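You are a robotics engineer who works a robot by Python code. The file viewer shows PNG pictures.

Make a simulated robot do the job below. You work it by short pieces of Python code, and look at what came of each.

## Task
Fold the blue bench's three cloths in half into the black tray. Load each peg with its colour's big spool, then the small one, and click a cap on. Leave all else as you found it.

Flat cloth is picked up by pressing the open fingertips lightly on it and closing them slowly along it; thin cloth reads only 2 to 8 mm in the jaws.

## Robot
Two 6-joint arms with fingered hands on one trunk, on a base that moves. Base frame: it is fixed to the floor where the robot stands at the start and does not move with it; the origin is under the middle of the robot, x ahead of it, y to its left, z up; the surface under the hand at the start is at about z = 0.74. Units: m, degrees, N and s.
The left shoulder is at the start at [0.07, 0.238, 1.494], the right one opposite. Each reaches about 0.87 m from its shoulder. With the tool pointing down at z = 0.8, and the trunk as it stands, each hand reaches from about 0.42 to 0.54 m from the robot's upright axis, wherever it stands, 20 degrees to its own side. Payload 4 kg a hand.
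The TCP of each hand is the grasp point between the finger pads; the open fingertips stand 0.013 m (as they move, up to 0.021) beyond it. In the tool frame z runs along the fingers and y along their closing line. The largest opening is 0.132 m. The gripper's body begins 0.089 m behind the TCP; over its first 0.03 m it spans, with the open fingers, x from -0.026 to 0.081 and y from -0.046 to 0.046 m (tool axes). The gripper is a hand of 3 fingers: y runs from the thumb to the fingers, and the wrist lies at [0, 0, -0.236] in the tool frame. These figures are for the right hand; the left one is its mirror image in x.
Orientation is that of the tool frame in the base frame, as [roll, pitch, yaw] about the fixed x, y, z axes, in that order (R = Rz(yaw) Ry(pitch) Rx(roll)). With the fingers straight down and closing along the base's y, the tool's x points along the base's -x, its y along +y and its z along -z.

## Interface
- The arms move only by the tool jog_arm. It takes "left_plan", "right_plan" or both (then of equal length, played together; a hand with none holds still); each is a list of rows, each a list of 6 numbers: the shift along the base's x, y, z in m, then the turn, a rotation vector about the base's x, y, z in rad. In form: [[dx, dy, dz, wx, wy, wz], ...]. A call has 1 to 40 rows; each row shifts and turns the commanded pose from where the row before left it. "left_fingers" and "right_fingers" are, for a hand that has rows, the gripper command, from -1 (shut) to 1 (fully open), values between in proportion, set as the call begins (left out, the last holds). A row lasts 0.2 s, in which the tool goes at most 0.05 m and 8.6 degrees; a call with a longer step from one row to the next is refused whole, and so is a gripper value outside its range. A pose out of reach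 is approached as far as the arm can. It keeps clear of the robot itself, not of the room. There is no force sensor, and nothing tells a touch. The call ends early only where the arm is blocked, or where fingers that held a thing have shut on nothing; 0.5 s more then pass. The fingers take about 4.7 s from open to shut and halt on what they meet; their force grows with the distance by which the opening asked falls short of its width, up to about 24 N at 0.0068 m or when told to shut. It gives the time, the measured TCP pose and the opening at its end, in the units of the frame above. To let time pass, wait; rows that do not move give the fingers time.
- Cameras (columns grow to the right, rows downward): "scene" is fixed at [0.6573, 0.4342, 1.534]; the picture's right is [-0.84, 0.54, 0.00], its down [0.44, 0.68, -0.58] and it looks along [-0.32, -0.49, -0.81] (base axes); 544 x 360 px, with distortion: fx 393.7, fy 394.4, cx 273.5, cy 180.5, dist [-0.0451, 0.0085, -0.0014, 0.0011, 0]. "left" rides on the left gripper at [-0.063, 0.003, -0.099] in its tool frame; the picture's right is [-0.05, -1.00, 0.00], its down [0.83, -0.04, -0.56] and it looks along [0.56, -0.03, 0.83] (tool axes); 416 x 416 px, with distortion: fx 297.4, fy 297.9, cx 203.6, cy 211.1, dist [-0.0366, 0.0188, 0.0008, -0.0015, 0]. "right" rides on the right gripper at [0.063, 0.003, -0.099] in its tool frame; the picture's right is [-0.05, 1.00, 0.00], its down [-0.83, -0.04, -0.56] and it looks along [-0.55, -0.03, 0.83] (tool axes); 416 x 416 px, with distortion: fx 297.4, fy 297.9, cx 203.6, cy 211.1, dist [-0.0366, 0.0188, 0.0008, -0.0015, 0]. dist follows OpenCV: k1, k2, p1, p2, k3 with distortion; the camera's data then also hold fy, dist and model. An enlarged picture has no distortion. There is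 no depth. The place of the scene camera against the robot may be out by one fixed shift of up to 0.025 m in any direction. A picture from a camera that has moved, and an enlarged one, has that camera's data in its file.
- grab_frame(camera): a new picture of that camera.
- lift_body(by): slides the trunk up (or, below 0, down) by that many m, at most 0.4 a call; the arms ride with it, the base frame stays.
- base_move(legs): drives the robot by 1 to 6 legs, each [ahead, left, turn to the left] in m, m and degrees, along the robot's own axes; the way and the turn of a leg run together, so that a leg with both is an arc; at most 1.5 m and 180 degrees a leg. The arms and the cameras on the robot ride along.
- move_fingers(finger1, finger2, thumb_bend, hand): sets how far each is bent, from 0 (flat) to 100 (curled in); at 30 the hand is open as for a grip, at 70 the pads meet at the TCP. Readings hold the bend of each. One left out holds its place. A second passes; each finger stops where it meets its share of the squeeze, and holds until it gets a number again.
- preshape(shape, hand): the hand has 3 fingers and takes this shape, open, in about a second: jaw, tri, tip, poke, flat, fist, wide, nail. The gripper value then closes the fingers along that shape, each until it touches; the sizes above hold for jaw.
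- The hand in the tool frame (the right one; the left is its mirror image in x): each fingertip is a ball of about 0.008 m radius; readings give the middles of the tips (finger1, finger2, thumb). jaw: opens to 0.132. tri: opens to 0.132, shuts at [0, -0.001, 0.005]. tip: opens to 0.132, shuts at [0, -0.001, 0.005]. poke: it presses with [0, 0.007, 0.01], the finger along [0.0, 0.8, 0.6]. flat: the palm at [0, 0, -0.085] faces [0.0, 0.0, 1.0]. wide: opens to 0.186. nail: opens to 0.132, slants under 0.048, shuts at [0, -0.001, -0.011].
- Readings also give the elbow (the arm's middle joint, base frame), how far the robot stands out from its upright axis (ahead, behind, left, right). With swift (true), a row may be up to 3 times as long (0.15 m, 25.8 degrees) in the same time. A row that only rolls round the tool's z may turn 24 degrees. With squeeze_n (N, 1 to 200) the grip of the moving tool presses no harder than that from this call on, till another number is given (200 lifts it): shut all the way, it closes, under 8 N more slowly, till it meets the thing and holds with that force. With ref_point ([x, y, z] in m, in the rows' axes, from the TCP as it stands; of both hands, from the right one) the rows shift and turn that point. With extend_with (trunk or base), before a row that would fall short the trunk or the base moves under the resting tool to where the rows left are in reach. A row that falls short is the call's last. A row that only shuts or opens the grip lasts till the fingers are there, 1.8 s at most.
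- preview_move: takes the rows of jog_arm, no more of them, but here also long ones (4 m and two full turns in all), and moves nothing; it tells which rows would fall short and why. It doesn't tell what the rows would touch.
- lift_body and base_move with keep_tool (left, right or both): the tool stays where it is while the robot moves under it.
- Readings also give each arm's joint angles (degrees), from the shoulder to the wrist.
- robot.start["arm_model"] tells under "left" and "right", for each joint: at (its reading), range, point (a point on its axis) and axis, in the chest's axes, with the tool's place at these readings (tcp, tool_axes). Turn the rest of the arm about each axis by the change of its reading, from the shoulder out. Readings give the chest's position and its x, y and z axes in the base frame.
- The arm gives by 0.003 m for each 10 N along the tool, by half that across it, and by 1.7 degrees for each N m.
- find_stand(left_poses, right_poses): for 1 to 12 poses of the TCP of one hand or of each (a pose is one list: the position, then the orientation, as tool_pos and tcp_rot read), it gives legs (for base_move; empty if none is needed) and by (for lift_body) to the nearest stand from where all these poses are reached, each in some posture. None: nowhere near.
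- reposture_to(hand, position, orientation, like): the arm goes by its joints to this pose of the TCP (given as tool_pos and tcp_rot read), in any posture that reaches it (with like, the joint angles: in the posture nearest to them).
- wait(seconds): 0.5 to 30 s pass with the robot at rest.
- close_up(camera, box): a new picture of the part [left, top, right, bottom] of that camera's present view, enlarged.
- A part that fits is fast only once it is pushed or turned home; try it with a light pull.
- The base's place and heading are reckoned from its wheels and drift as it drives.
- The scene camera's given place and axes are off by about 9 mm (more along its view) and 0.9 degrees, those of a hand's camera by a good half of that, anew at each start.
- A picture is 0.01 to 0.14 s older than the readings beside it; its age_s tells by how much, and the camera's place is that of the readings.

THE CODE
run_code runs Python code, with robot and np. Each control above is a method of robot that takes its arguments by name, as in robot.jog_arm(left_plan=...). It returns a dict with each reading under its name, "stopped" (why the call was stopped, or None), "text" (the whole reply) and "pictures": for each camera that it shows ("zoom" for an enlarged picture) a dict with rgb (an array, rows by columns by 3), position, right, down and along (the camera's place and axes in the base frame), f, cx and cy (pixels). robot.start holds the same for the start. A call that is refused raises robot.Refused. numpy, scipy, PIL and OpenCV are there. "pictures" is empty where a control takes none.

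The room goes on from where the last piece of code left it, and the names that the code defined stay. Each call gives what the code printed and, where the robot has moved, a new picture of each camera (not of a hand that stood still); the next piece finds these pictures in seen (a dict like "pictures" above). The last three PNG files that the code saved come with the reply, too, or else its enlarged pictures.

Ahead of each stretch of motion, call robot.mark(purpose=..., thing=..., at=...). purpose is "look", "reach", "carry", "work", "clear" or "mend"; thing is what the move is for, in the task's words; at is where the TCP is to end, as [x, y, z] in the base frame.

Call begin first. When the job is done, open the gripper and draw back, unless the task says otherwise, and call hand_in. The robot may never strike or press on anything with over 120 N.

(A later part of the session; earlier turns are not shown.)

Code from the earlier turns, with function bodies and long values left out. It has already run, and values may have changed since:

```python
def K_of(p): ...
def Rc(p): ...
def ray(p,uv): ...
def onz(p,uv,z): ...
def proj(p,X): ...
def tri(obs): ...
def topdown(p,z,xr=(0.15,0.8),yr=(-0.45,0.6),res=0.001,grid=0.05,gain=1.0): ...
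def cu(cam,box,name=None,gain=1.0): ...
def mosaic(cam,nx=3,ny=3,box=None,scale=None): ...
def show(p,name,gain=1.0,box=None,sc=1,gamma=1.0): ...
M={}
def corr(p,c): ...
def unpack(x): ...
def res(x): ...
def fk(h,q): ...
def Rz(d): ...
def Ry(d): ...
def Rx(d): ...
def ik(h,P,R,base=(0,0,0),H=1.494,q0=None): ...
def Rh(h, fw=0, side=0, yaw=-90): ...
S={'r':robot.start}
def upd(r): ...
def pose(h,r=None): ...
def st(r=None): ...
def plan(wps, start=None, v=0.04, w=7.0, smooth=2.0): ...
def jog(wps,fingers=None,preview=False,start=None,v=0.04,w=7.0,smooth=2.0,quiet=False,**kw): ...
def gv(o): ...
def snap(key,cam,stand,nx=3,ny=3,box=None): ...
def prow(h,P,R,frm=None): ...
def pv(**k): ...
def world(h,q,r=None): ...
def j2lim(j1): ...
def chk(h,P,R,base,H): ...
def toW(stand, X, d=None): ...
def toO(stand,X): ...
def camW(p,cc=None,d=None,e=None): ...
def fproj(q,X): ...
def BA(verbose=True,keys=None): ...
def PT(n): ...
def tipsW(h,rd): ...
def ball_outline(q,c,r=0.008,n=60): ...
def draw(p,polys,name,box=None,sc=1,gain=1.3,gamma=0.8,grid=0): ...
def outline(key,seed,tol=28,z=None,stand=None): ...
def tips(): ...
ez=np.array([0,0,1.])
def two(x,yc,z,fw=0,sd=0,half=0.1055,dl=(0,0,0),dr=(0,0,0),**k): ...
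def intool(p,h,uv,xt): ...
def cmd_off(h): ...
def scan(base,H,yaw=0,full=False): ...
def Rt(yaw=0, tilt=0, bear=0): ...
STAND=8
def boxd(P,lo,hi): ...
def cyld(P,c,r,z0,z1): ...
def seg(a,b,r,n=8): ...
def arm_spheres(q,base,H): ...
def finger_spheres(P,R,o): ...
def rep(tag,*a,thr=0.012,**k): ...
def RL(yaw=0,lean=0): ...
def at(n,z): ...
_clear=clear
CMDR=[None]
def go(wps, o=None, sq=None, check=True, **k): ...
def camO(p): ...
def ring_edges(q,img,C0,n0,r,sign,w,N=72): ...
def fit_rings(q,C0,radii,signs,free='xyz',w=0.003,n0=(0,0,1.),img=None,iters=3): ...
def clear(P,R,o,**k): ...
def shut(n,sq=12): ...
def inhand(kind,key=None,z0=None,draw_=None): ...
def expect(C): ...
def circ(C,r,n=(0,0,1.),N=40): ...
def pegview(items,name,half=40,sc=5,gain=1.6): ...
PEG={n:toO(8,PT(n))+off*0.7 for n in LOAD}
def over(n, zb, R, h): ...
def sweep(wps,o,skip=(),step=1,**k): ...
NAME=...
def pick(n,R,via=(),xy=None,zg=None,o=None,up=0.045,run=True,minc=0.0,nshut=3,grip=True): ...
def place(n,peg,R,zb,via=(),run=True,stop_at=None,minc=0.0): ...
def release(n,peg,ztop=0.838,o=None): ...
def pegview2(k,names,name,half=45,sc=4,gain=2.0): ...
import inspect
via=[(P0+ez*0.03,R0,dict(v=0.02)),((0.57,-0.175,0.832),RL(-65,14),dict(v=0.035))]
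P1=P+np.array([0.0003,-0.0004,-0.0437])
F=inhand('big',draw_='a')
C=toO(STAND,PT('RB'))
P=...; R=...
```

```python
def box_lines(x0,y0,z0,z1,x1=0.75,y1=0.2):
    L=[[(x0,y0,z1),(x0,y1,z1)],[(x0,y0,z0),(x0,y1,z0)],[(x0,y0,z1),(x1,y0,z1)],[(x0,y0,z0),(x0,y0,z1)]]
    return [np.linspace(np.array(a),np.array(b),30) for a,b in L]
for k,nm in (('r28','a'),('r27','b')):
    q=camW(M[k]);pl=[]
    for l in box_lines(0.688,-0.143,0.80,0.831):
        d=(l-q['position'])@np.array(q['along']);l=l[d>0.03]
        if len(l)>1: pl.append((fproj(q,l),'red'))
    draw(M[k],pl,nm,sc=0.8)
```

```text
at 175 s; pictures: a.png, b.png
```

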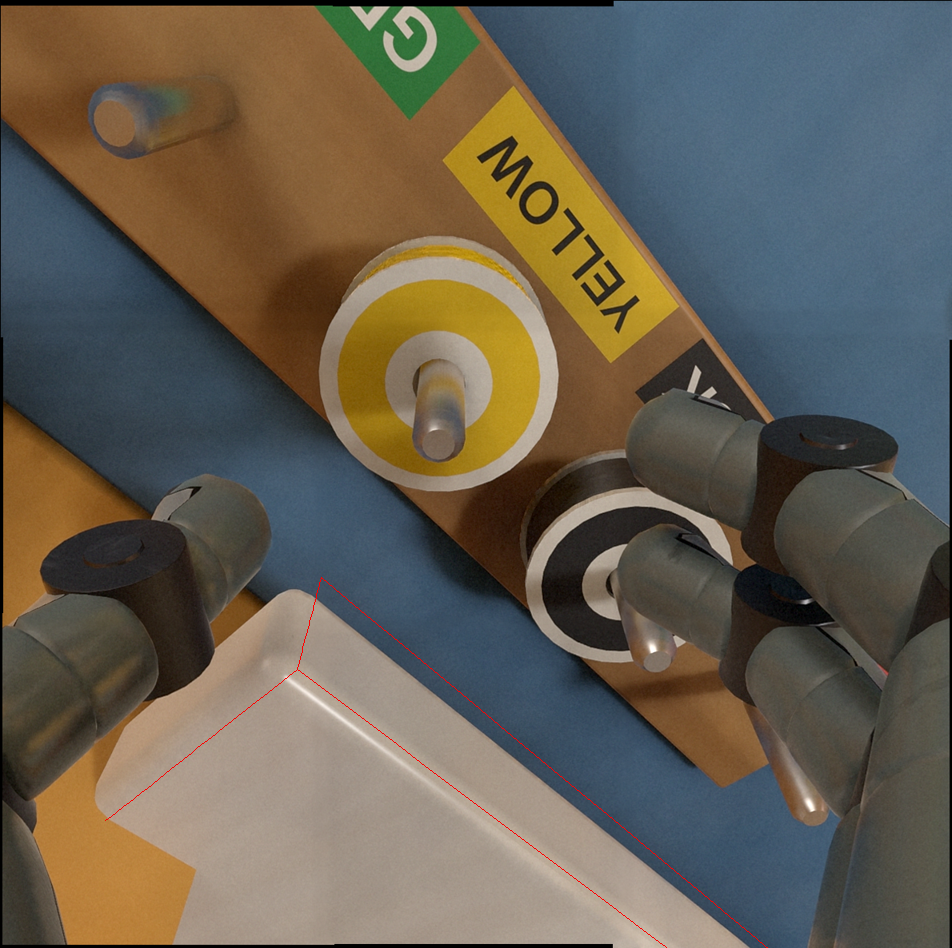

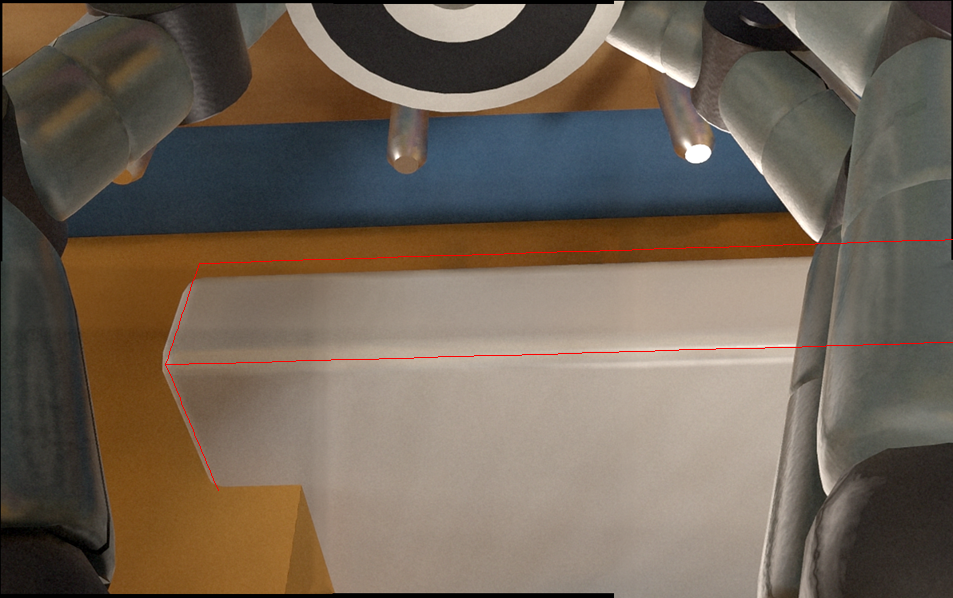

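```python
via=[((0.595,-0.216,0.830),RL(-88,14),dict(v=0.035))]
pick('RB',RL(-80,12),via=via,zg=0.7578,up=0.04,run=False)
F=pick('RB',RL(-80,12),via=via,zg=0.7578,up=0.04)
```

```text
sweep 9 rows, ik 0 shelf 19 {'table': (2, 8)}
   sweep 9 rows, ik 0 shelf 19 {'table': (2, 8)}
   9 rows; right err mm [-0.8  0.8  0.7] deg [ 0.13 -0.18 -0.36]
   t 177.1 None [0.5103, -0.2192, 0.7584] [179.8, 11.9, 99.6] open 0.0588 q [-11.1, 54.1, 0.0, 93.5, 42.5, -85.5, 24.9]
   shut t 178.8 None [0.5102, -0.2196, 0.7577] [179.7, 11.9, 99.6] open 0.0437 [[0.0114, 0.0293, 0.0045], [-0.0112, 0.0292, 0.0056], [0.0, -0.0306, 0.0045]]
   in hand: top centre (tool) [-0.0028  0.0017 -0.0063] world [ 0.5121 -0.2207  0.7645] tilt deg [ 0.2 -0.3] N [72, 72, 69, 63] res 0.05
at 179 s; pictures: scene, right, a.png
```

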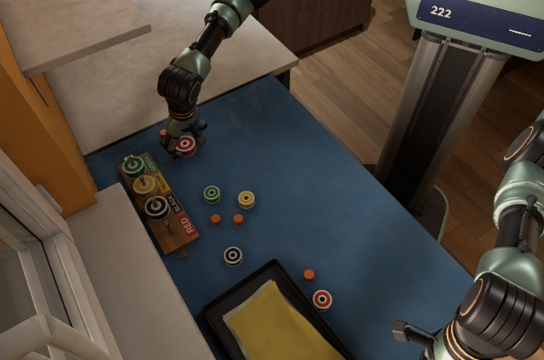

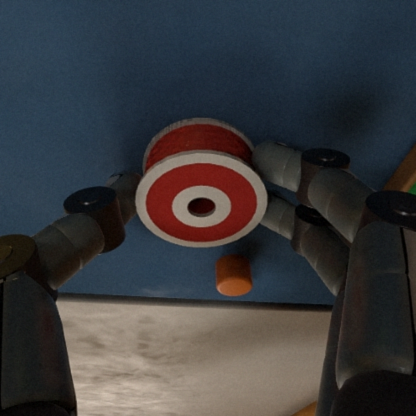

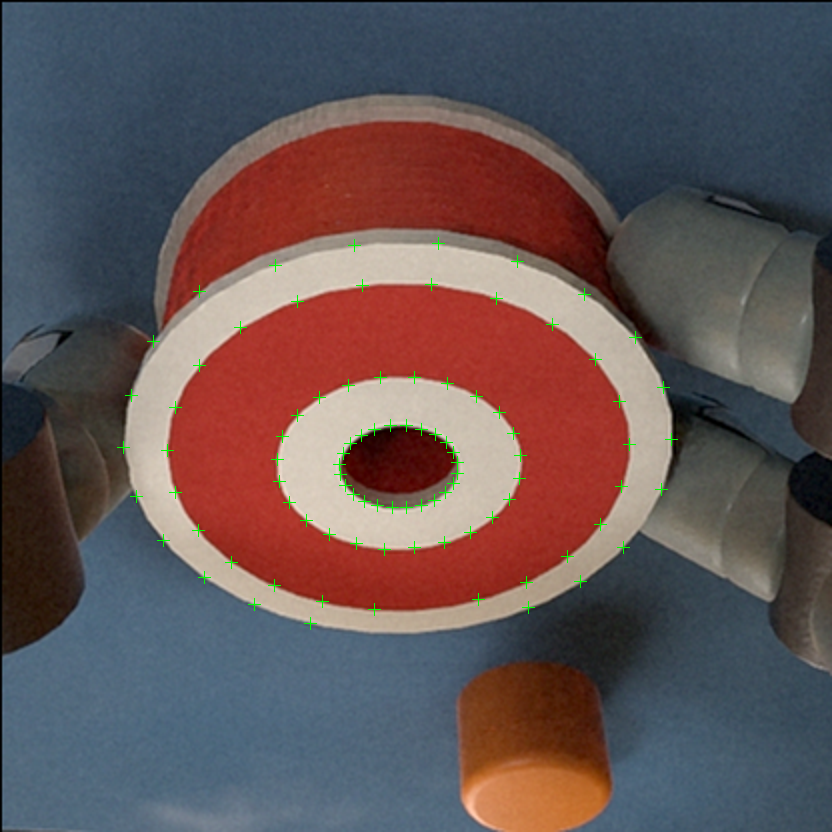

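```python
p=snap('r31','right',STAND,1,1,[190,230,280,320]);show(p,'c',1.5,sc=2)
P0,R0=CMDR[0]
via=[(P0+np.array([0.002,0.008,0.028]),R0,dict(v=0.02)),((0.555,-0.115,0.822),RL(-52,12),dict(v=0.04)),((0.612,-0.032,0.839),RL(-28,12),dict(v=0.04))]
place('RB','pR',RL(-24,12),0.757,via=via,run=False)
```

```text
sweep 19 rows, ik 0 shelf 45 {'rack': (6, 18), 'pK': (7, 18)}
at 179 s; pictures: c.png
```

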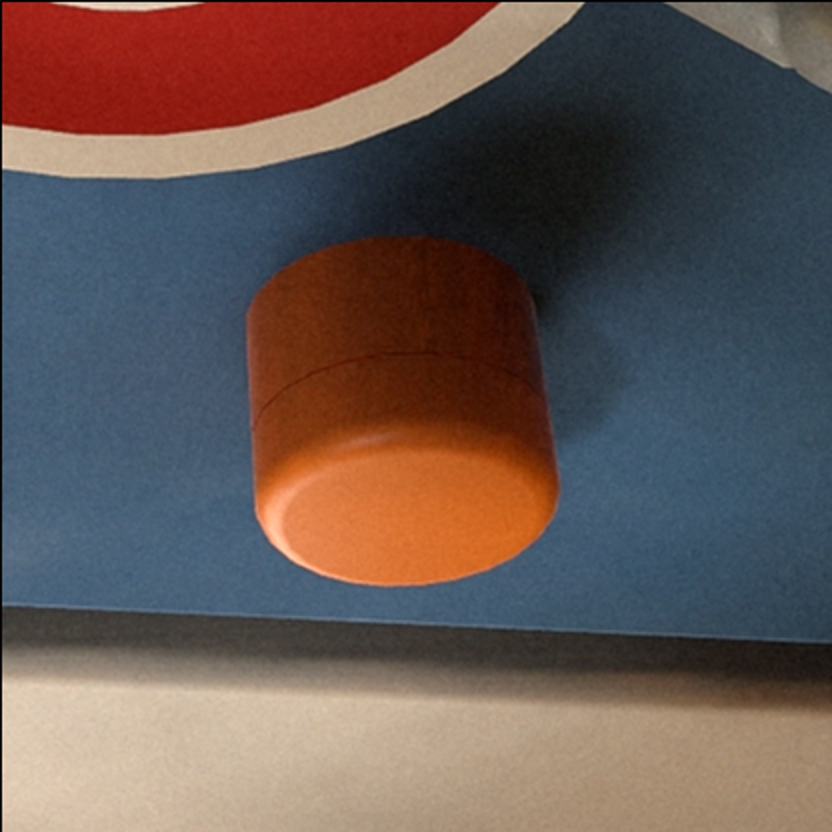

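```python
place('RB','pR',RL(-24,12),0.757,via=via)
```

```text
sweep 19 rows, ik 0 shelf 45 {'rack': (6, 18), 'pK': (7, 18)}
   19 rows; right err mm [-0.7  0.7  0.1] deg [ 0.13  0.05 -0.08]
   t 183.1 None [0.6477, -0.0099, 0.7744] [179.9, 11.9, 155.9] open 0.0437 q [28.3, 20.4, 0.0, 67.3, 9.4, -88.4, -43.7]
   in hand: top centre (tool) [-0.0036  0.0013 -0.006 ] world [ 0.6504 -0.0097  0.781 ] tilt deg [0.5 0.3] N [31, 61, 60, 54] res 0.051
   top vs peg [ 0.0002  0.0001 -0.0265]
at 183 s; pictures: scene, right, a.png
```

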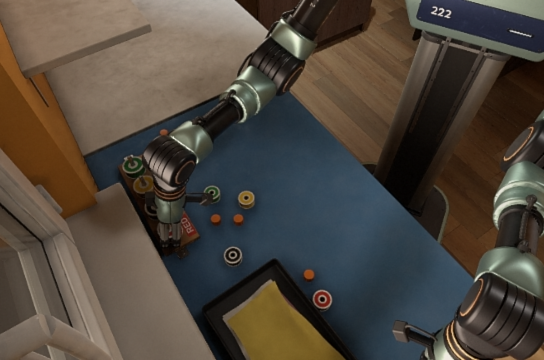

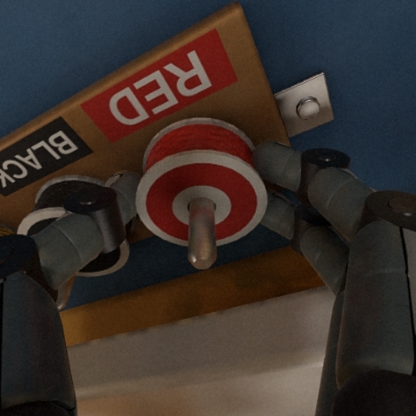

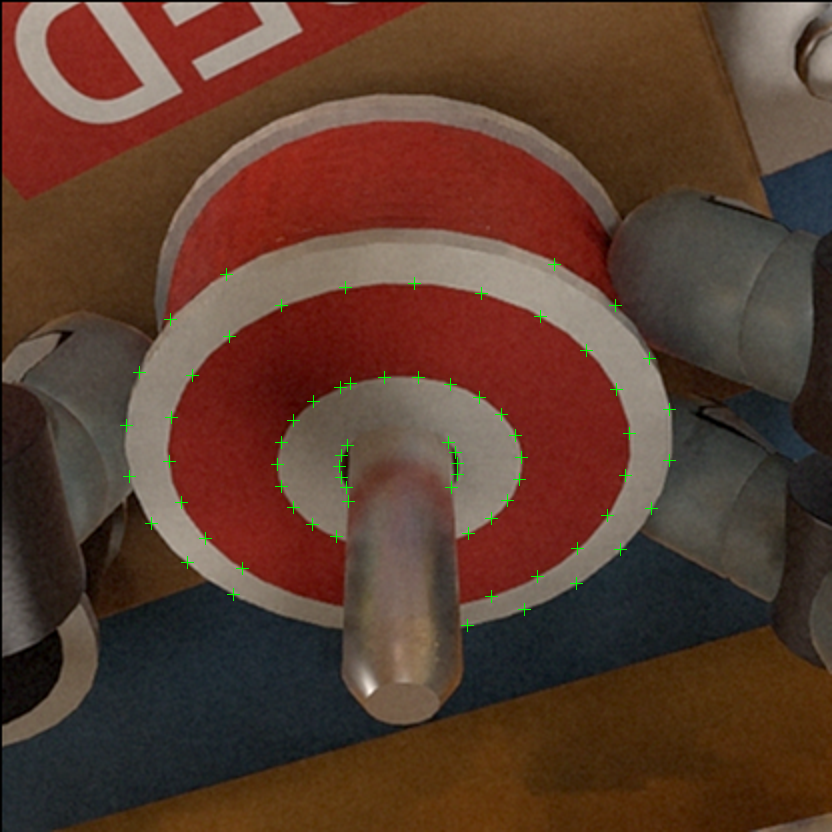

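```python
release('RB','pR',ztop=0.832,o=0.055)
p=snap('r32','right',STAND,3,3,None);show(p,'a',1.4,gamma=0.8,sc=0.8)
```

```text
sweep 7 rows, ik 0 shelf 159 {'sill': (6, 3), 'rack': (6, 0), 'pK': (4, 0)}
   7 rows; right err mm [-1.2  0.8  0. ] deg [ 0.09 -0.04 -0.08]
   t 185.7 None [0.6472, -0.0098, 0.832] [179.9, 12.0, 155.9] open 0.0542 q [29.5, 22.4, 0.0, 75.5, 11.2, -97.6, -43.1]
   on peg [ 0.6503 -0.0103  0.776 ] [ 0.0001 -0.0005 -0.0315] [39, 60, 65, 68] 0.082
at 186 s; pictures: scene, right, b.png, a.png
```

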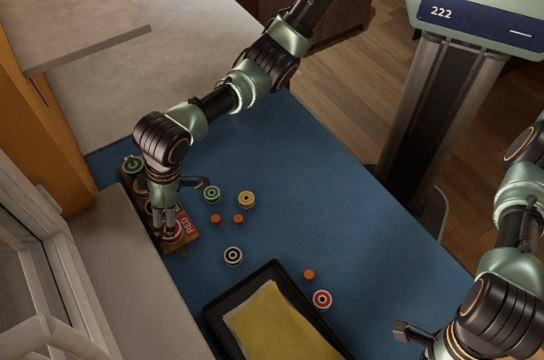

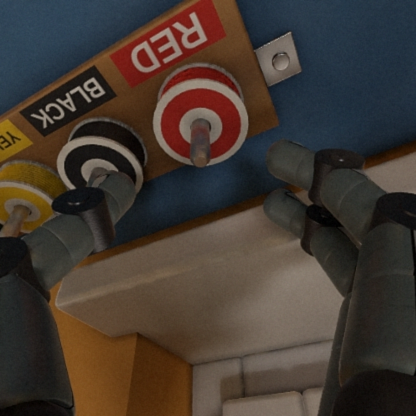

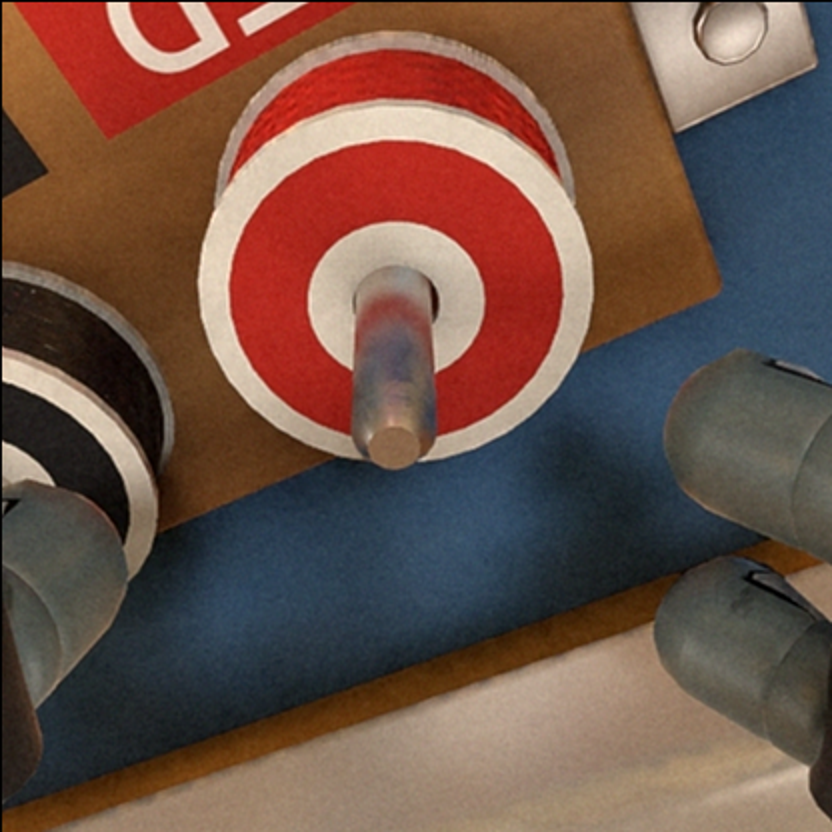

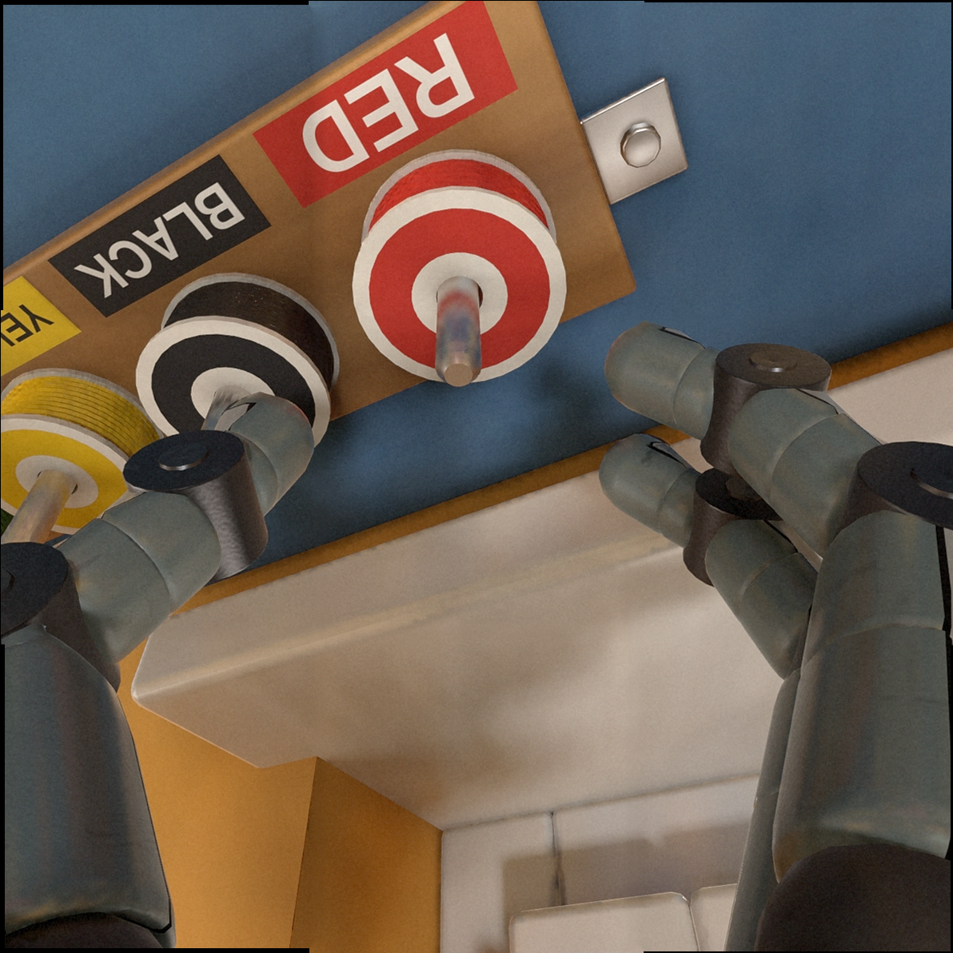

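```python
def Pg(n,R,zg): 
    C=toO(STAND,PT(n));return np.r_[C[:2],zg-0.005]-R@np.array([0,0,0.005])
for n,zg,o in(('RS',0.756,0.047),('c4',0.755,0.032)):
  for y,l in((0,0),(0,12),(15,0),(15,12),(25,12),(25,20),(45,12),(70,12)):
    R=RL(y,l);P=Pg(n,R,zg)
    q_,e,o_=clear(P,R,o,skip=(n,));q2,e2,o2=clear(P+ez*0.05,R,o,skip=(n,))
    print(n,y,l,'q',q_[[0,1,3,4,5,6]],e,'j2lim',round(float(j2lim(q_[0])),1),'| hi',q2[[0,1,5]],e2,{k:round(v*1000) for k,v in o_.items() if v<0.012})
for y,l in((-90,8),(-90,12),(-90,16),(-90,20),(-60,12),(-60,20),(-45,20),(-30,20),(0,20),(-110,15)):
    R=RL(y,l);P=Pg('c1',R,0.755)
    rep(f'c1 {y} {l}',P,R,0.032,skip=('c1',));rep(f'    +2cm',P+ez*0.02,R,0.032,skip=('c1',))
```

```text
RS 0 0 q [ 31.6 -17.6  60.1 -15.  -92.9 -51.1] 0.0 j2lim -14.0 | hi [  32.   -19.1 -101.3] 0.0 {'table': 3, 'tray': -4, 'c4': 6}
RS 0 12 q [ 22.7 -23.   70.5 -28.5 -85.2 -52.3] 0.3 j2lim -11.5 | hi [ 24.8 -23.  -93.3] 12.4 {'table': 0, 'tray': -2, 'c4': 5}
RS 15 0 q [ 31.6 -17.6  60.1 -15.  -92.9 -66.1] 0.0 j2lim -14.0 | hi [  32.   -19.1 -101.3] 0.0 {'table': 3, 'tray': 4, 'c4': 11}
RS 15 12 q [ 21.1 -22.1  73.3 -25.  -84.5 -68.6] 0.0 j2lim -11.2 | hi [ 22.8 -23.  -92.6] 7.0 {'table': 0, 'tray': 5, 'c4': 9}
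RS 25 12 q [ 20.6 -21.3  74.6 -22.2 -84.5 -79.3] 0.0 j2lim -11.1 | hi [ 21.7 -23.  -92.4] 2.2 {'table': 0, 'tray': -1}
RS 25 20 q [ 14.3 -23.   81.  -25.1 -76.5 -81.2] 3.7 j2lim -10.0 | hi [ 16.5 -23.  -85. ] 16.2 {'table': -2, 'tray': 0, 'c4': 12}
RS 45 12 q [  20.4  -19.1   75.8  -15.9  -85.3 -100.1] 0.0 j2lim -11.1 | hi [ 21.5 -21.1 -93.3] 0.0 {'table': 0, 'tray': -9}
RS 70 12 q [  22.1  -16.1   74.6   -8.1  -87.5 -125.2] 0.0 j2lim -11.4 | hi [ 23.1 -17.7 -95.8] 0.0 {'table': 0, 'tray': -9}
c4 0 0 q [ 22.1 -14.5  75.9 -13.5 -98.5 -56.3] 0.0 j2lim -11.4 | hi [  23.4  -15.9 -106.7] 0.0 {'table': 2, 'tray': 9, 'RS': -3}
c4 0 12 q [ 13.8 -20.3  84.7 -26.3 -88.7 -58.4] 0.0 j2lim -10.0 | hi [ 15.1 -22.7 -96.2] 0.0 {'table': -1, 'tray': 11, 'RS': -1}
c4 15 0 q [ 22.1 -14.5  75.9 -13.5 -98.5 -71.3] 0.0 j2lim -11.4 | hi [  23.4  -15.9 -106.7] 0.0 {'table': 2, 'RS': -3}
c4 15 12 q [ 12.7 -19.   86.8 -22.1 -88.2 -74. ] 0.0 j2lim -10.0 | hi [ 14.1 -21.2 -95.9] 0.0 {'table': -1, 'RS': 0}
c4 25 12 q [ 12.3 -17.8  87.7 -18.9 -88.3 -84.2] 0.0 j2lim -10.0 | hi [ 13.8 -20.  -96.2] 0.0 {'table': -1, 'RS': 2}
c4 25 20 q [  6.  -20.1  93.4 -21.7 -79.4 -86. ] 0.0 j2lim -10.0 | hi [  7.4 -22.9 -87. ] 0.0 {'table': -3, 'RS': 3}
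c4 45 12 q [  12.5  -15.1   88.4  -12.1  -89.4 -104.1] 0.0 j2lim -10.0 | hi [ 14.1 -16.9 -97.6] 0.0 {'table': -1, 'tray': 5, 'RS': 10}
c4 70 12 q [  14.2  -11.7   87.    -4.   -92.  -128.3] 0.0 j2lim -10.0 | hi [  15.8  -13.  -100.4] 0.0 {'table': -1, 'tray': -3}
c1 -90 8 q [-10.3  60.9  76.8  55.8 -76.3  20.3] e 0.0 shelf 16 {'table': 0}
    +2cm q [-13.1  65.3  79.9  60.  -76.   22.7] e 0.0 shelf -3 {}
c1 -90 12 q [ -8.5  58.5  78.   49.1 -79.8  22.1] e 0.0 shelf 20 {'table': -1}
    +2cm q [-10.8  62.5  81.1  53.  -80.1  24.4] e 0.0 shelf 0 {}
c1 -90 16 q [ -6.6  55.8  78.8  42.3 -83.4  23.3] e 0.0 shelf 26 {'table': -2}
    +2cm q [ -8.5  59.5  81.9  46.  -84.2  25.4] e 0.0 shelf 7 {}
c1 -90 20 q [ -4.8  52.9  79.3  35.5 -86.8  23.8] e 0.0 shelf 36 {'table': -3}
    +2cm q [ -6.3  56.3  82.4  39.  -88.1  25.8] e 0.0 shelf 18 {}
c1 -60 12 q [-18.2  64.4  83.7  53.6 -68.6  -1.2] e 0.0 shelf 20 {'table': -1}
    +2cm q [-22.   70.3  86.7  58.5 -66.9   1.9] e 0.0 shelf -1 {}
c1 -60 20 q [-18.6  61.3  88.5  40.6 -71.6   5.7] e 0.0 shelf 32 {'table': -3}
    +2cm q [-21.7  66.9  91.5  45.1 -70.9   9. ] e 0.0 shelf 13 {}
c1 -45 20 q [-26.6  67.4  91.2  44.5 -61.1  -3.2] e 0.0 shelf 30 {'table': -3}
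    +2cm q [-32.3  75.8  94.2  49.8 -57.6   2.4] e 0.0 shelf 11 {}
c1 -30 20 q [-35.7  75.   92.4  49.2 -48.3 -11.8] e 0.0 shelf 32 {'table': -3}
    +2cm q [-47.5  90.   94.6  54.9 -39.    0.1] e 4.2 shelf 14 {}
c1 0 20 q [-53.6  90.   89.   64.5 -21.2 -37.6] e 6.2 shelf 39 {'table': -3}
    +2cm q [-50.9  90.   88.7  68.1 -24.5 -41.5] e 21.3 shelf 26 {}
c1 -110 15 q [ -0.5  53.5  72.4  42.8 -88.3  37.2] e 0.0 shelf 24 {'table': -2}
    +2cm q [ -2.1  56.7  75.6  46.2 -89.6  39.1] e 0.0 shelf 4 {}
at 186 s; pictures: none, as the robot has not moved
```

```python
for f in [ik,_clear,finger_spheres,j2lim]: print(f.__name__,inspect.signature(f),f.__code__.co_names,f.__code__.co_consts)
r=S['r'];print({k:r[k] for k in r if 'chest' in k or 'trunk' in k or 'lift' in k or 'base' in k})
print(r['text'])
print({k:(v if k not in('pictures','arm_model','text') else '..') for k,v in robot.start.items()})
```

```text
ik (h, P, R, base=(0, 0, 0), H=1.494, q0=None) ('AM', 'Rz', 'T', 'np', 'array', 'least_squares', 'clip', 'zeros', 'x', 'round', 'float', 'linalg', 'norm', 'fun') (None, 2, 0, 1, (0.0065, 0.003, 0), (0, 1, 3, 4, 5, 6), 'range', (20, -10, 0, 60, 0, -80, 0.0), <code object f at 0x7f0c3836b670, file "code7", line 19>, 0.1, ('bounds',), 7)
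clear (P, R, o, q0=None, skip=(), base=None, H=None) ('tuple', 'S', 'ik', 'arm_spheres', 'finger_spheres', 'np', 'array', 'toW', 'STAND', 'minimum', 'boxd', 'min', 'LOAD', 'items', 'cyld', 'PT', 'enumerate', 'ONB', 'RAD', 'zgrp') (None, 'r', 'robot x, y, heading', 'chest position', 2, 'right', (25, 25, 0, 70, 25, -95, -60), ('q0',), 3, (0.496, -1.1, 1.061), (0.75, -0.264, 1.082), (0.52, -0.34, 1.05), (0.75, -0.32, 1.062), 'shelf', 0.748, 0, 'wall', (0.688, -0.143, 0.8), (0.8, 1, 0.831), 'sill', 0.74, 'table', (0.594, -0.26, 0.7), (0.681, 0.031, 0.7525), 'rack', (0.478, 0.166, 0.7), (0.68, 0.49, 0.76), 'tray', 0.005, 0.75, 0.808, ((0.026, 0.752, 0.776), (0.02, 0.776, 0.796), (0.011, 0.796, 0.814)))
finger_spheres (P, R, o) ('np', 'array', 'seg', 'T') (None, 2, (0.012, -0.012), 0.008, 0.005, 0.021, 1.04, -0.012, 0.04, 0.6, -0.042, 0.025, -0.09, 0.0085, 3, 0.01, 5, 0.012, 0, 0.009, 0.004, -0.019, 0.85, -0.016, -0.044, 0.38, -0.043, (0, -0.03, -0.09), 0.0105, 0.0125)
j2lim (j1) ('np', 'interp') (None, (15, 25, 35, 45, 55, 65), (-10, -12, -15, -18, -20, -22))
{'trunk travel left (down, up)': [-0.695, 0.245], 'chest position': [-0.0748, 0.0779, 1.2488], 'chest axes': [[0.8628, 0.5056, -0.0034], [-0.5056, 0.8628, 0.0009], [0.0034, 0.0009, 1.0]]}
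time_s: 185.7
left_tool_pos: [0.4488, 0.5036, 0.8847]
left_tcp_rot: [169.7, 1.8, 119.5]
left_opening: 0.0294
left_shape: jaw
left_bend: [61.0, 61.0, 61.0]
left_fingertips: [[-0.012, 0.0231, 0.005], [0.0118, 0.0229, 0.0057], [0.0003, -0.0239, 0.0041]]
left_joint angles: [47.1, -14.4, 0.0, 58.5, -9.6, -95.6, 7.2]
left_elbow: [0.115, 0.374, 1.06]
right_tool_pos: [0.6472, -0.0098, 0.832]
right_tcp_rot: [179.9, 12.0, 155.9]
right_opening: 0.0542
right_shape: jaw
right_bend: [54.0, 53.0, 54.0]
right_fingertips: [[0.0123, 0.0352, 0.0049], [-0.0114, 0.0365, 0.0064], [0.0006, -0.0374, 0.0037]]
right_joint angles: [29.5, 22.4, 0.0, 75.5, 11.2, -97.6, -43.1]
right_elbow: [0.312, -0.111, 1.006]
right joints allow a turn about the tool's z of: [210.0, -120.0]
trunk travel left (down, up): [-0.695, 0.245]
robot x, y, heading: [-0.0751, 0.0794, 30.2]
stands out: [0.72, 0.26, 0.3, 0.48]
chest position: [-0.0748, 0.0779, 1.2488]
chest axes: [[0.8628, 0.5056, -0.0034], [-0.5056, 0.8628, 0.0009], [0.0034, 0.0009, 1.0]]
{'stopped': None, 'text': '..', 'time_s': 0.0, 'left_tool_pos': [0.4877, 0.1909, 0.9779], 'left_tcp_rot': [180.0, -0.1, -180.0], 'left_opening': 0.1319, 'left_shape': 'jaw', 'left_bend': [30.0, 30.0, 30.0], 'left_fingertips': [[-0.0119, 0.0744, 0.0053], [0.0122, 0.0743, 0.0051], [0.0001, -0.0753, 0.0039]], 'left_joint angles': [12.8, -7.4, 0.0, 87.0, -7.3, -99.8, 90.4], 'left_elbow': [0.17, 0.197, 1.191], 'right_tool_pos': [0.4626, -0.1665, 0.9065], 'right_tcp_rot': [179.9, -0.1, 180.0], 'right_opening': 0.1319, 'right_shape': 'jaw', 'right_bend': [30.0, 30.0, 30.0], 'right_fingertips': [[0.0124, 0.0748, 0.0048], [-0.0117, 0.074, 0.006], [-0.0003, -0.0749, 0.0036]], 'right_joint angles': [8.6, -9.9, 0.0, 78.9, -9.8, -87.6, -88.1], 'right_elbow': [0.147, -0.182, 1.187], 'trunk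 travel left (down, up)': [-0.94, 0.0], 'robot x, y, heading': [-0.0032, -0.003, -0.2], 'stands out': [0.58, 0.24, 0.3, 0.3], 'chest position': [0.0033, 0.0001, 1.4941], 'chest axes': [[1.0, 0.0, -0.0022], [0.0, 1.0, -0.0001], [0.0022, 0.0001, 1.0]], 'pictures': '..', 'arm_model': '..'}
at 186 s; pictures: none, as the robot has not moved
```

```python
def row(tag,P,R,o,skip,H,base=None):
    q_,e,o_=clear(P,R,o,skip=skip,H=H,base=base)
    return f"{tag}: sh {round(o_['shelf']*1000)} e {e} q {q_[[0,1,3,4,5,6]].round(0).astype(int).tolist()}"
for H in(1.2488,1.20,1.15,1.10):
    print('H',H)
    for l in(0,5,8,12):
        R=RL(-90,l);P=Pg('c1',R,0.755)
        print('  l',l,row('c1',P,R,0.032,('c1',),H),'|',row('+1',P+ez*0.01,R,0.032,('c1',),H).split(' e')[0],'|',row('pG.83',np.r_[PEG['pG'][:2],0.832],R,0.03,('pG',),H),'|',row('.81',np.r_[PEG['pG'][:2],0.812],R,0.03,('pG',),H).split(' e')[0])
```

```text
H 1.2488
  l 0 c1: sh 7 e 0.0 q [-13, 64, 73, 69, -70, 14] | +1: sh -4 | pG.83: sh -27 e 0.0 q [28, 48, 56, 41, -93, 5] | .81: sh -25
  l 5 c1: sh 13 e 0.0 q [-12, 62, 76, 61, -74, 18] | +1: sh 4 | pG.83: sh -7 e 0.0 q [28, 46, 58, 35, -95, 7] | .81: sh -6
  l 8 c1: sh 16 e 0.0 q [-10, 61, 77, 56, -76, 20] | +1: sh 7 | pG.83: sh 5 e 0.0 q [28, 45, 58, 31, -96, 8] | .81: sh 7
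  l 12 c1: sh 20 e 0.0 q [-8, 58, 78, 49, -80, 22] | +1: sh 10 | pG.83: sh 20 e 0.0 q [29, 43, 59, 25, -97, 8] | .81: sh 24
H 1.2
  l 0 c1: sh 3 e 0.0 q [-26, 80, 80, 85, -63, 19] | +1: sh -15 | pG.83: sh -28 e 0.0 q [28, 52, 62, 44, -99, 8] | .81: sh -24
  l 5 c1: sh 8 e 0.0 q [-21, 76, 83, 74, -69, 24] | +1: sh -4 | pG.83: sh -7 e 0.0 q [29, 50, 63, 38, -101, 9] | .81: sh -5
  l 8 c1: sh 12 e 0.0 q [-18, 73, 84, 68, -74, 26] | +1: sh 0 | pG.83: sh 5 e 0.0 q [29, 48, 64, 33, -102, 9] | .81: sh 7
  l 12 c1: sh 18 e 0.0 q [-15, 70, 85, 60, -79, 28] | +1: sh 7 | pG.83: sh 20 e 0.0 q [30, 46, 65, 28, -104, 9] | .81: sh 23
H 1.15
  l 0 c1: sh -4 e 17.7 q [-30, 90, 80, 96, -63, 19] | +1: sh -11 | pG.83: sh -27 e 0.0 q [31, 54, 65, 46, -105, 10] | .81: sh -24
  l 5 c1: sh -2 e 13.4 q [-29, 90, 84, 88, -65, 26] | +1: sh -10 | pG.83: sh -7 e 0.0 q [32, 52, 67, 39, -107, 10] | .81: sh -5
  l 8 c1: sh -1 e 9.9 q [-29, 90, 86, 84, -66, 30] | +1: sh -7 | pG.83: sh 5 e 0.0 q [32, 51, 68, 35, -108, 10] | .81: sh 7
  l 12 c1: sh 3 e 4.4 q [-29, 90, 89, 79, -68, 34] | +1: sh -4 | pG.83: sh 22 e 0.0 q [33, 49, 69, 29, -110, 10] | .81: sh 24
H 1.1
  l 0 c1: sh 5 e 34.3 q [-21, 90, 79, 95, -73, 18] | +1: sh -2 | pG.83: sh -28 e 0.0 q [36, 56, 67, 46, -111, 10] | .81: sh -25
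  l 5 c1: sh 7 e 29.9 q [-21, 90, 83, 88, -75, 25] | +1: sh -1 | pG.83: sh -7 e 0.0 q [36, 54, 69, 39, -114, 10] | .81: sh -5
  l 8 c1: sh 8 e 26.5 q [-21, 90, 86, 84, -76, 28] | +1: sh 0 | pG.83: sh 5 e 0.0 q [37, 52, 70, 35, -115, 9] | .81: sh 7
  l 12 c1: sh 11 e 21.1 q [-21, 90, 89, 80, -78, 32] | +1: sh 3 | pG.83: sh 19 e 6.0 q [36, 51, 71, 30, -115, 9] | .81: sh 24
at 186 s; pictures: none, as the robot has not moved
```

```python
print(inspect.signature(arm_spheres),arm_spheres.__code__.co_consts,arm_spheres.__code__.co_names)
def det(P,R,base=None,H=None,q0=None):
    base=base or tuple(S['r']['robot x, y, heading']);H=H or S['r']['chest position'][2]
    q_,e=ik('right',P,R,base,H,q0=q0 or (25,25,0,70,25,-95,-60))[:2]
    try: A=arm_spheres('right',q_,base,H)
    except Exception as ex: print(ex);A=arm_spheres(q_,base,H)
    return q_,e,A
R=RL(-90,12);P=Pg('c1',R,0.755)
q_,e,A=det(P,R)
Aw=toW(STAND,A[:,:3]);d1=boxd(Aw,(0.496,-1.1,1.061),(0.75,-0.264,1.082))-A[:,3];d2=boxd(Aw,(0.52,-0.34,1.05),(0.75,-0.32,1.062))-A[:,3]
print(np.c_[Aw,A[:,3],d1,d2].round(3))
```

```text
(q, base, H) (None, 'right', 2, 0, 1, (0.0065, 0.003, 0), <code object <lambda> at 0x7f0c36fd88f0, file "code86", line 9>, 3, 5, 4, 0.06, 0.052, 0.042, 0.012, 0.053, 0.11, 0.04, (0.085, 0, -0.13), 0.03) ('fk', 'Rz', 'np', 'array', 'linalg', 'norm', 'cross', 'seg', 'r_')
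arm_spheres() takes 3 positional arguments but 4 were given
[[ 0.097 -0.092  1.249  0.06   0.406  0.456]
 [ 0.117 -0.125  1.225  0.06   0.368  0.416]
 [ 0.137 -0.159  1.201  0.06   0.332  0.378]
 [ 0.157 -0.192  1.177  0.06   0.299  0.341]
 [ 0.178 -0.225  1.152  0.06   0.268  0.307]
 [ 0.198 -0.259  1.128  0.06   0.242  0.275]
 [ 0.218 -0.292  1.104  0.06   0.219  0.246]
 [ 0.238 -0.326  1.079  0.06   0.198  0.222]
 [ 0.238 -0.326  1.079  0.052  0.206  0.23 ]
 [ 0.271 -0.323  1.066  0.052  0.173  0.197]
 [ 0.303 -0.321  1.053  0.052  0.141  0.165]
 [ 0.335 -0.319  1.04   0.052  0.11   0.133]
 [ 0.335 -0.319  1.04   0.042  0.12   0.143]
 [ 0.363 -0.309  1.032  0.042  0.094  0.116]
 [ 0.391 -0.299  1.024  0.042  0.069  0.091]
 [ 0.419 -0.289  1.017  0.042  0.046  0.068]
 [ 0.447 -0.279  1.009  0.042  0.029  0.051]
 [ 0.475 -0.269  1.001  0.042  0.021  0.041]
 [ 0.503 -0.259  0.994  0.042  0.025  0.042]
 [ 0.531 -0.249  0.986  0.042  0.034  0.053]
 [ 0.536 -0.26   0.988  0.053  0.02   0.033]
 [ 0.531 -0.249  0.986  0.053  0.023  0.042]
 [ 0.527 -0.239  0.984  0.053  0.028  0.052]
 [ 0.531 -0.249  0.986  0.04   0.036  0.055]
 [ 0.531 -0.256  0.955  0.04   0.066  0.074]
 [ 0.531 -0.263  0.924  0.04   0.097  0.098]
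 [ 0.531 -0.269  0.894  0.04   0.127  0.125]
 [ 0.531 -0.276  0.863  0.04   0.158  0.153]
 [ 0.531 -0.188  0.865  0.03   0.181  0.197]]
at 186 s; pictures: none, as the robot has not moved
```

```python
via=[((0.612,0.03,0.830),RL(-15,8),dict(v=0.035))]
for y in(0,-10,-20): 
    R=RL(y,0);rep(f'KS {y}',Pg('KS',R,0.756),R,0.047,skip=('KS',))
pick('KS',RL(0,0),via=via,xy=(0.5625,0.1137),run=False)
```

```text
KS 0 q [ 28.4   6.9  68.2   6.1 -96.9 -62.4] e 0.0 shelf 266 {'table': 3, 'tray': 1}
KS -10 q [ 28.4   7.   68.2   6.1 -96.9 -52.4] e 0.0 shelf 265 {'table': 3, 'tray': 0}
KS -20 q [ 28.4   7.   68.2   6.1 -96.9 -42.4] e 0.0 shelf 265 {'table': 3, 'tray': 0}
   sweep 9 rows, ik 0 shelf 164 {'table': (2, 8), 'tray': (0, 8)}
at 186 s; pictures: none, as the robot has not moved
```

```python
for y in(-40,-50,-60,-70,40,50,60): 
    R=RL(y,0);rep(f'KS {y}',Pg('KS',R,0.7565),R,0.047,skip=('KS',),thr=0.02)
for y in(0,-10,-15,-20,-25): 
    R=RL(y,0);P=np.r_[PEG['pK'][:2],0.795];rep(f'pK {y}',P,R,0.042,skip=('pK',),thr=0.02);rep(f'   hi',P+ez*0.025,R,0.042,skip=('pK',),thr=0.02)
```

```text
KS -40 q [ 28.4   7.   68.3   6.1 -97.  -22.4] e 0.0 shelf 265 {'table': 3, 'tray': 5}
KS -50 q [ 28.4   7.   68.3   6.1 -97.  -12.4] e 0.0 shelf 265 {'table': 3, 'tray': 10}
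KS -60 q [ 28.4   7.   68.3   6.2 -97.   -2.4] e 0.0 shelf 265 {'table': 3, 'tray': 16}
KS -70 q [ 28.4   7.   68.3   6.2 -97.    7.6] e 0.0 shelf 265 {'table': 3}
KS 40 q [  28.4    7.    68.4    6.1  -97.  -102.4] e 0.0 shelf 265 {'table': 3, 'tray': 3}
KS 50 q [  28.4    7.    68.4    6.1  -97.  -112.4] e 0.0 shelf 265 {'table': 3, 'tray': 7}
KS 60 q [  28.4    7.    68.4    6.2  -97.  -122.4] e 0.0 shelf 265 {'table': 3, 'tray': 11}
pK 0 q [ 32.8  31.3  57.4  25.9 -94.1 -76.1] e 0.0 shelf 97 {'sill': 19, 'pR': 13, 'pY': 11}
   hi q [ 32.9  32.5  61.2  27.1 -98.  -74.9] e 0.0 shelf 89 {}
pK -10 q [ 32.8  31.3  57.4  25.9 -94.1 -66.1] e 0.0 shelf 97 {'sill': 10, 'pR': 10, 'pY': 12}
   hi q [ 32.9  32.5  61.2  27.1 -97.9 -64.9] e 0.0 shelf 89 {'sill': 13}
pK -15 q [ 32.8  31.3  57.4  25.9 -94.1 -61.1] e 0.0 shelf 97 {'sill': 6, 'pR': 9, 'pY': 13}
   hi q [ 32.9  32.5  61.2  27.1 -97.9 -59.9] e 0.0 shelf 89 {'sill': 10}
pK -20 q [ 32.8  31.3  57.4  25.9 -94.1 -56.1] e 0.0 shelf 97 {'sill': 3, 'pR': 10, 'pY': 14}
   hi q [ 32.9  32.5  61.2  27.1 -97.9 -54.9] e 0.0 shelf 89 {'sill': 7}
pK -25 q [ 32.8  31.3  57.4  25.9 -94.1 -51.1] e 0.0 shelf 97 {'sill': -1, 'pR': 10, 'pY': 15}
   hi q [ 32.9  32.5  61.2  27.  -97.9 -49.9] e 0.0 shelf 89 {'sill': 4}
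at 186 s; pictures: none, as the robot has not moved
```

```python
via=[((0.612,0.025,0.830),RL(-30,8),dict(v=0.035))]
F=pick('KS',RL(-50,0),via=via,xy=(0.5625,0.1137),zg=0.7565,o=0.048,nshut=2)
```

```text
sweep 10 rows, ik 0 shelf 165 {'table': (3, 9)}
   10 rows; right err mm [-1.   0.7  0.4] deg [-0.14  0.01 -0.1 ]
   t 188.1 None [0.5615, 0.1144, 0.7569] [-179.9, 0.1, 129.9] open 0.0486 q [29.4, 6.4, 0.0, 67.6, 5.5, -97.0, -12.0]
   shut t 190.0 None [0.5616, 0.1143, 0.7571] [-179.9, 0.1, 129.9] open 0.0318 [[0.0122, 0.0237, 0.0054], [-0.0127, 0.0225, 0.0054], [0.0001, -0.0244, 0.004]]
   in hand: top centre (tool) [-0.0011  0.0024 -0.0034] world [0.5641 0.115  0.7605] tilt deg [0.8 0.1] N [72, 72, 72, 72] res 0.038
at 190 s; pictures: scene, right, a.png
```

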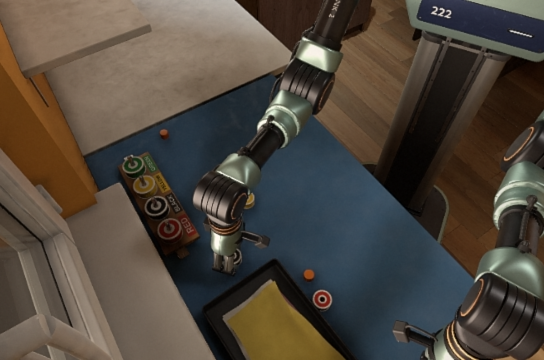

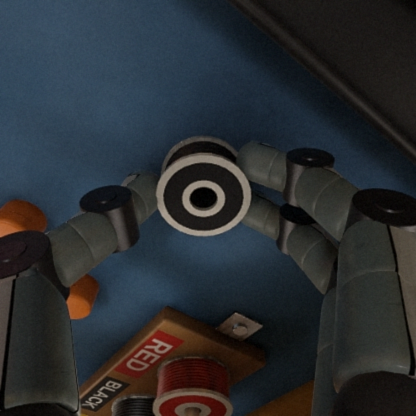

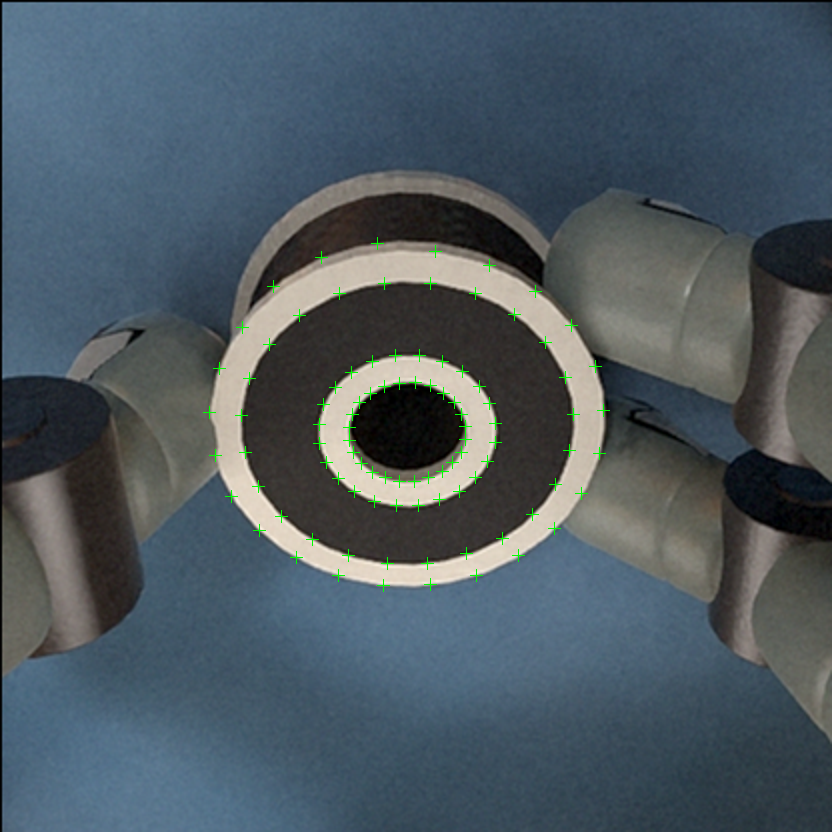

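```python
P0,R0=CMDR[0]
via=[(P0+np.array([0,-0.003,0.028]),R0,dict(v=0.02)),((0.602,0.005,0.834),RL(-20,0),dict(v=0.04))]
place('KS','pK',RL(0,0),0.7785,via=via,run=False)
place('KS','pK',RL(0,0),0.7785,via=via)
```

```text
sweep 16 rows, ik 0 shelf 84 {}
   sweep 16 rows, ik 0 shelf 84 {}
   16 rows; right err mm [-0.7  0.7  0.2] deg [0.  0.1 0. ]
   t 193.6 None [0.6492, -0.0814, 0.7953] [180.0, -0.1, -180.0] open 0.0308 q [33.0, 31.2, 0.0, 58.0, 25.8, -94.5, -75.6]
   in hand: top centre (tool) [-0.0016  0.0016 -0.0033] world [ 0.6508 -0.0798  0.7986] tilt deg [0.8 0.8] N [30, 58, 72, 70] res 0.048
   top vs peg [-0.      0.0001 -0.0089]
at 194 s; pictures: scene, right, a.png
```

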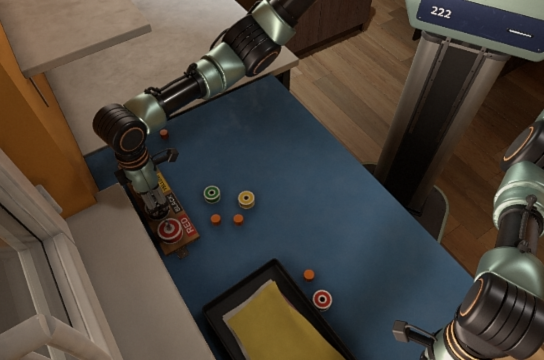

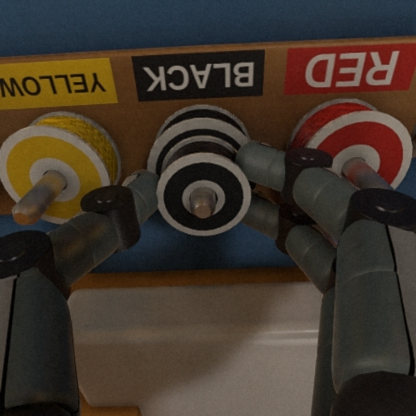

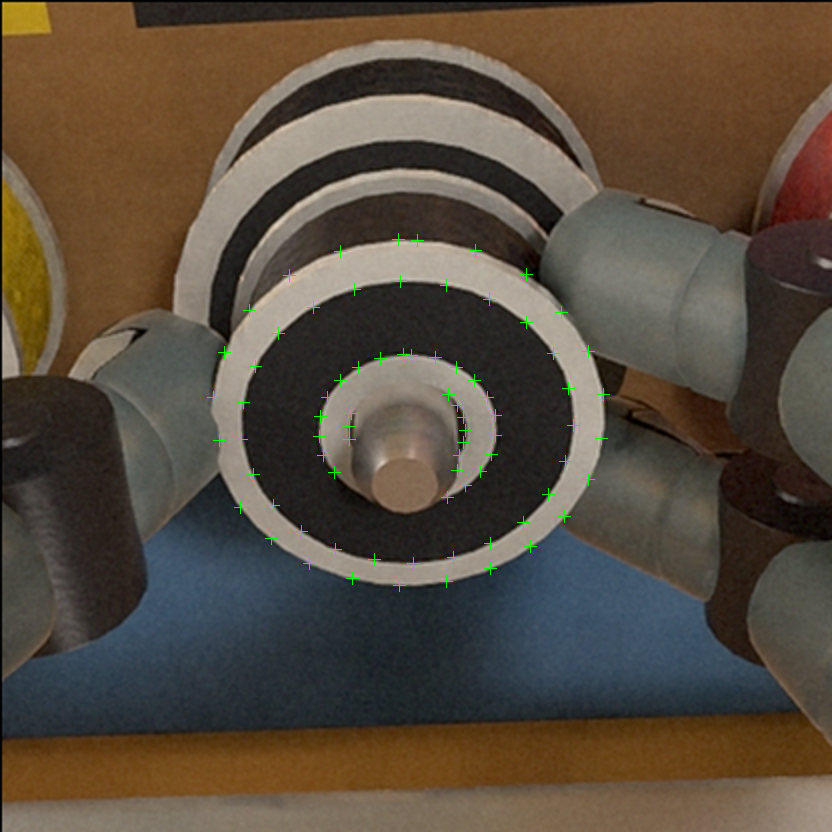

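```python
release('KS','pK',ztop=0.829)
p=snap('r33','right',STAND,3,3,None);show(p,'c',1.4,gamma=0.8,sc=0.8)
via=[((0.60,-0.06,0.828),RL(0,0),dict(v=0.04))]
for y in(0,10,20): 
    R=RL(y,0);rep(f'YS {y}',Pg('YS',R,0.7565),R,0.048,skip=('YS',),thr=0.02)
pick('YS',RL(10,0),via=via,zg=0.7565,o=0.048,run=False)
```

```text
sweep 6 rows, ik 0 shelf 85 {}
   6 rows; right err mm [-0.9  0.7 -0.2] deg [0. 0. 0.]
   t 196.1 None [0.649, -0.0814, 0.8288] [180.0, 0.0, -180.0] open 0.0406 q [33.2, 32.8, 0.0, 63.1, 27.3, -99.6, -74.1]
   on peg [ 0.6504 -0.08    0.7961] [-0.0004 -0.0001 -0.0114] [38, 61, 72, 62] 0.065
YS 0 q [   2.    20.4  101.3   20.9 -102.8  -55.8] e 0.0 shelf 212 {'table': 3, 'c3': 11}
YS 10 q [   2.    20.4  101.3   20.9 -102.8  -65.8] e 0.0 shelf 212 {'table': 3, 'c3': 17}
YS 20 q [   2.    20.4  101.3   20.9 -102.8  -75.8] e 0.0 shelf 212 {'table': 3}
   sweep 11 rows, ik 0 shelf 88 {'table': (3, 10)}
at 196 s; pictures: scene, right, b.png, c.png
```

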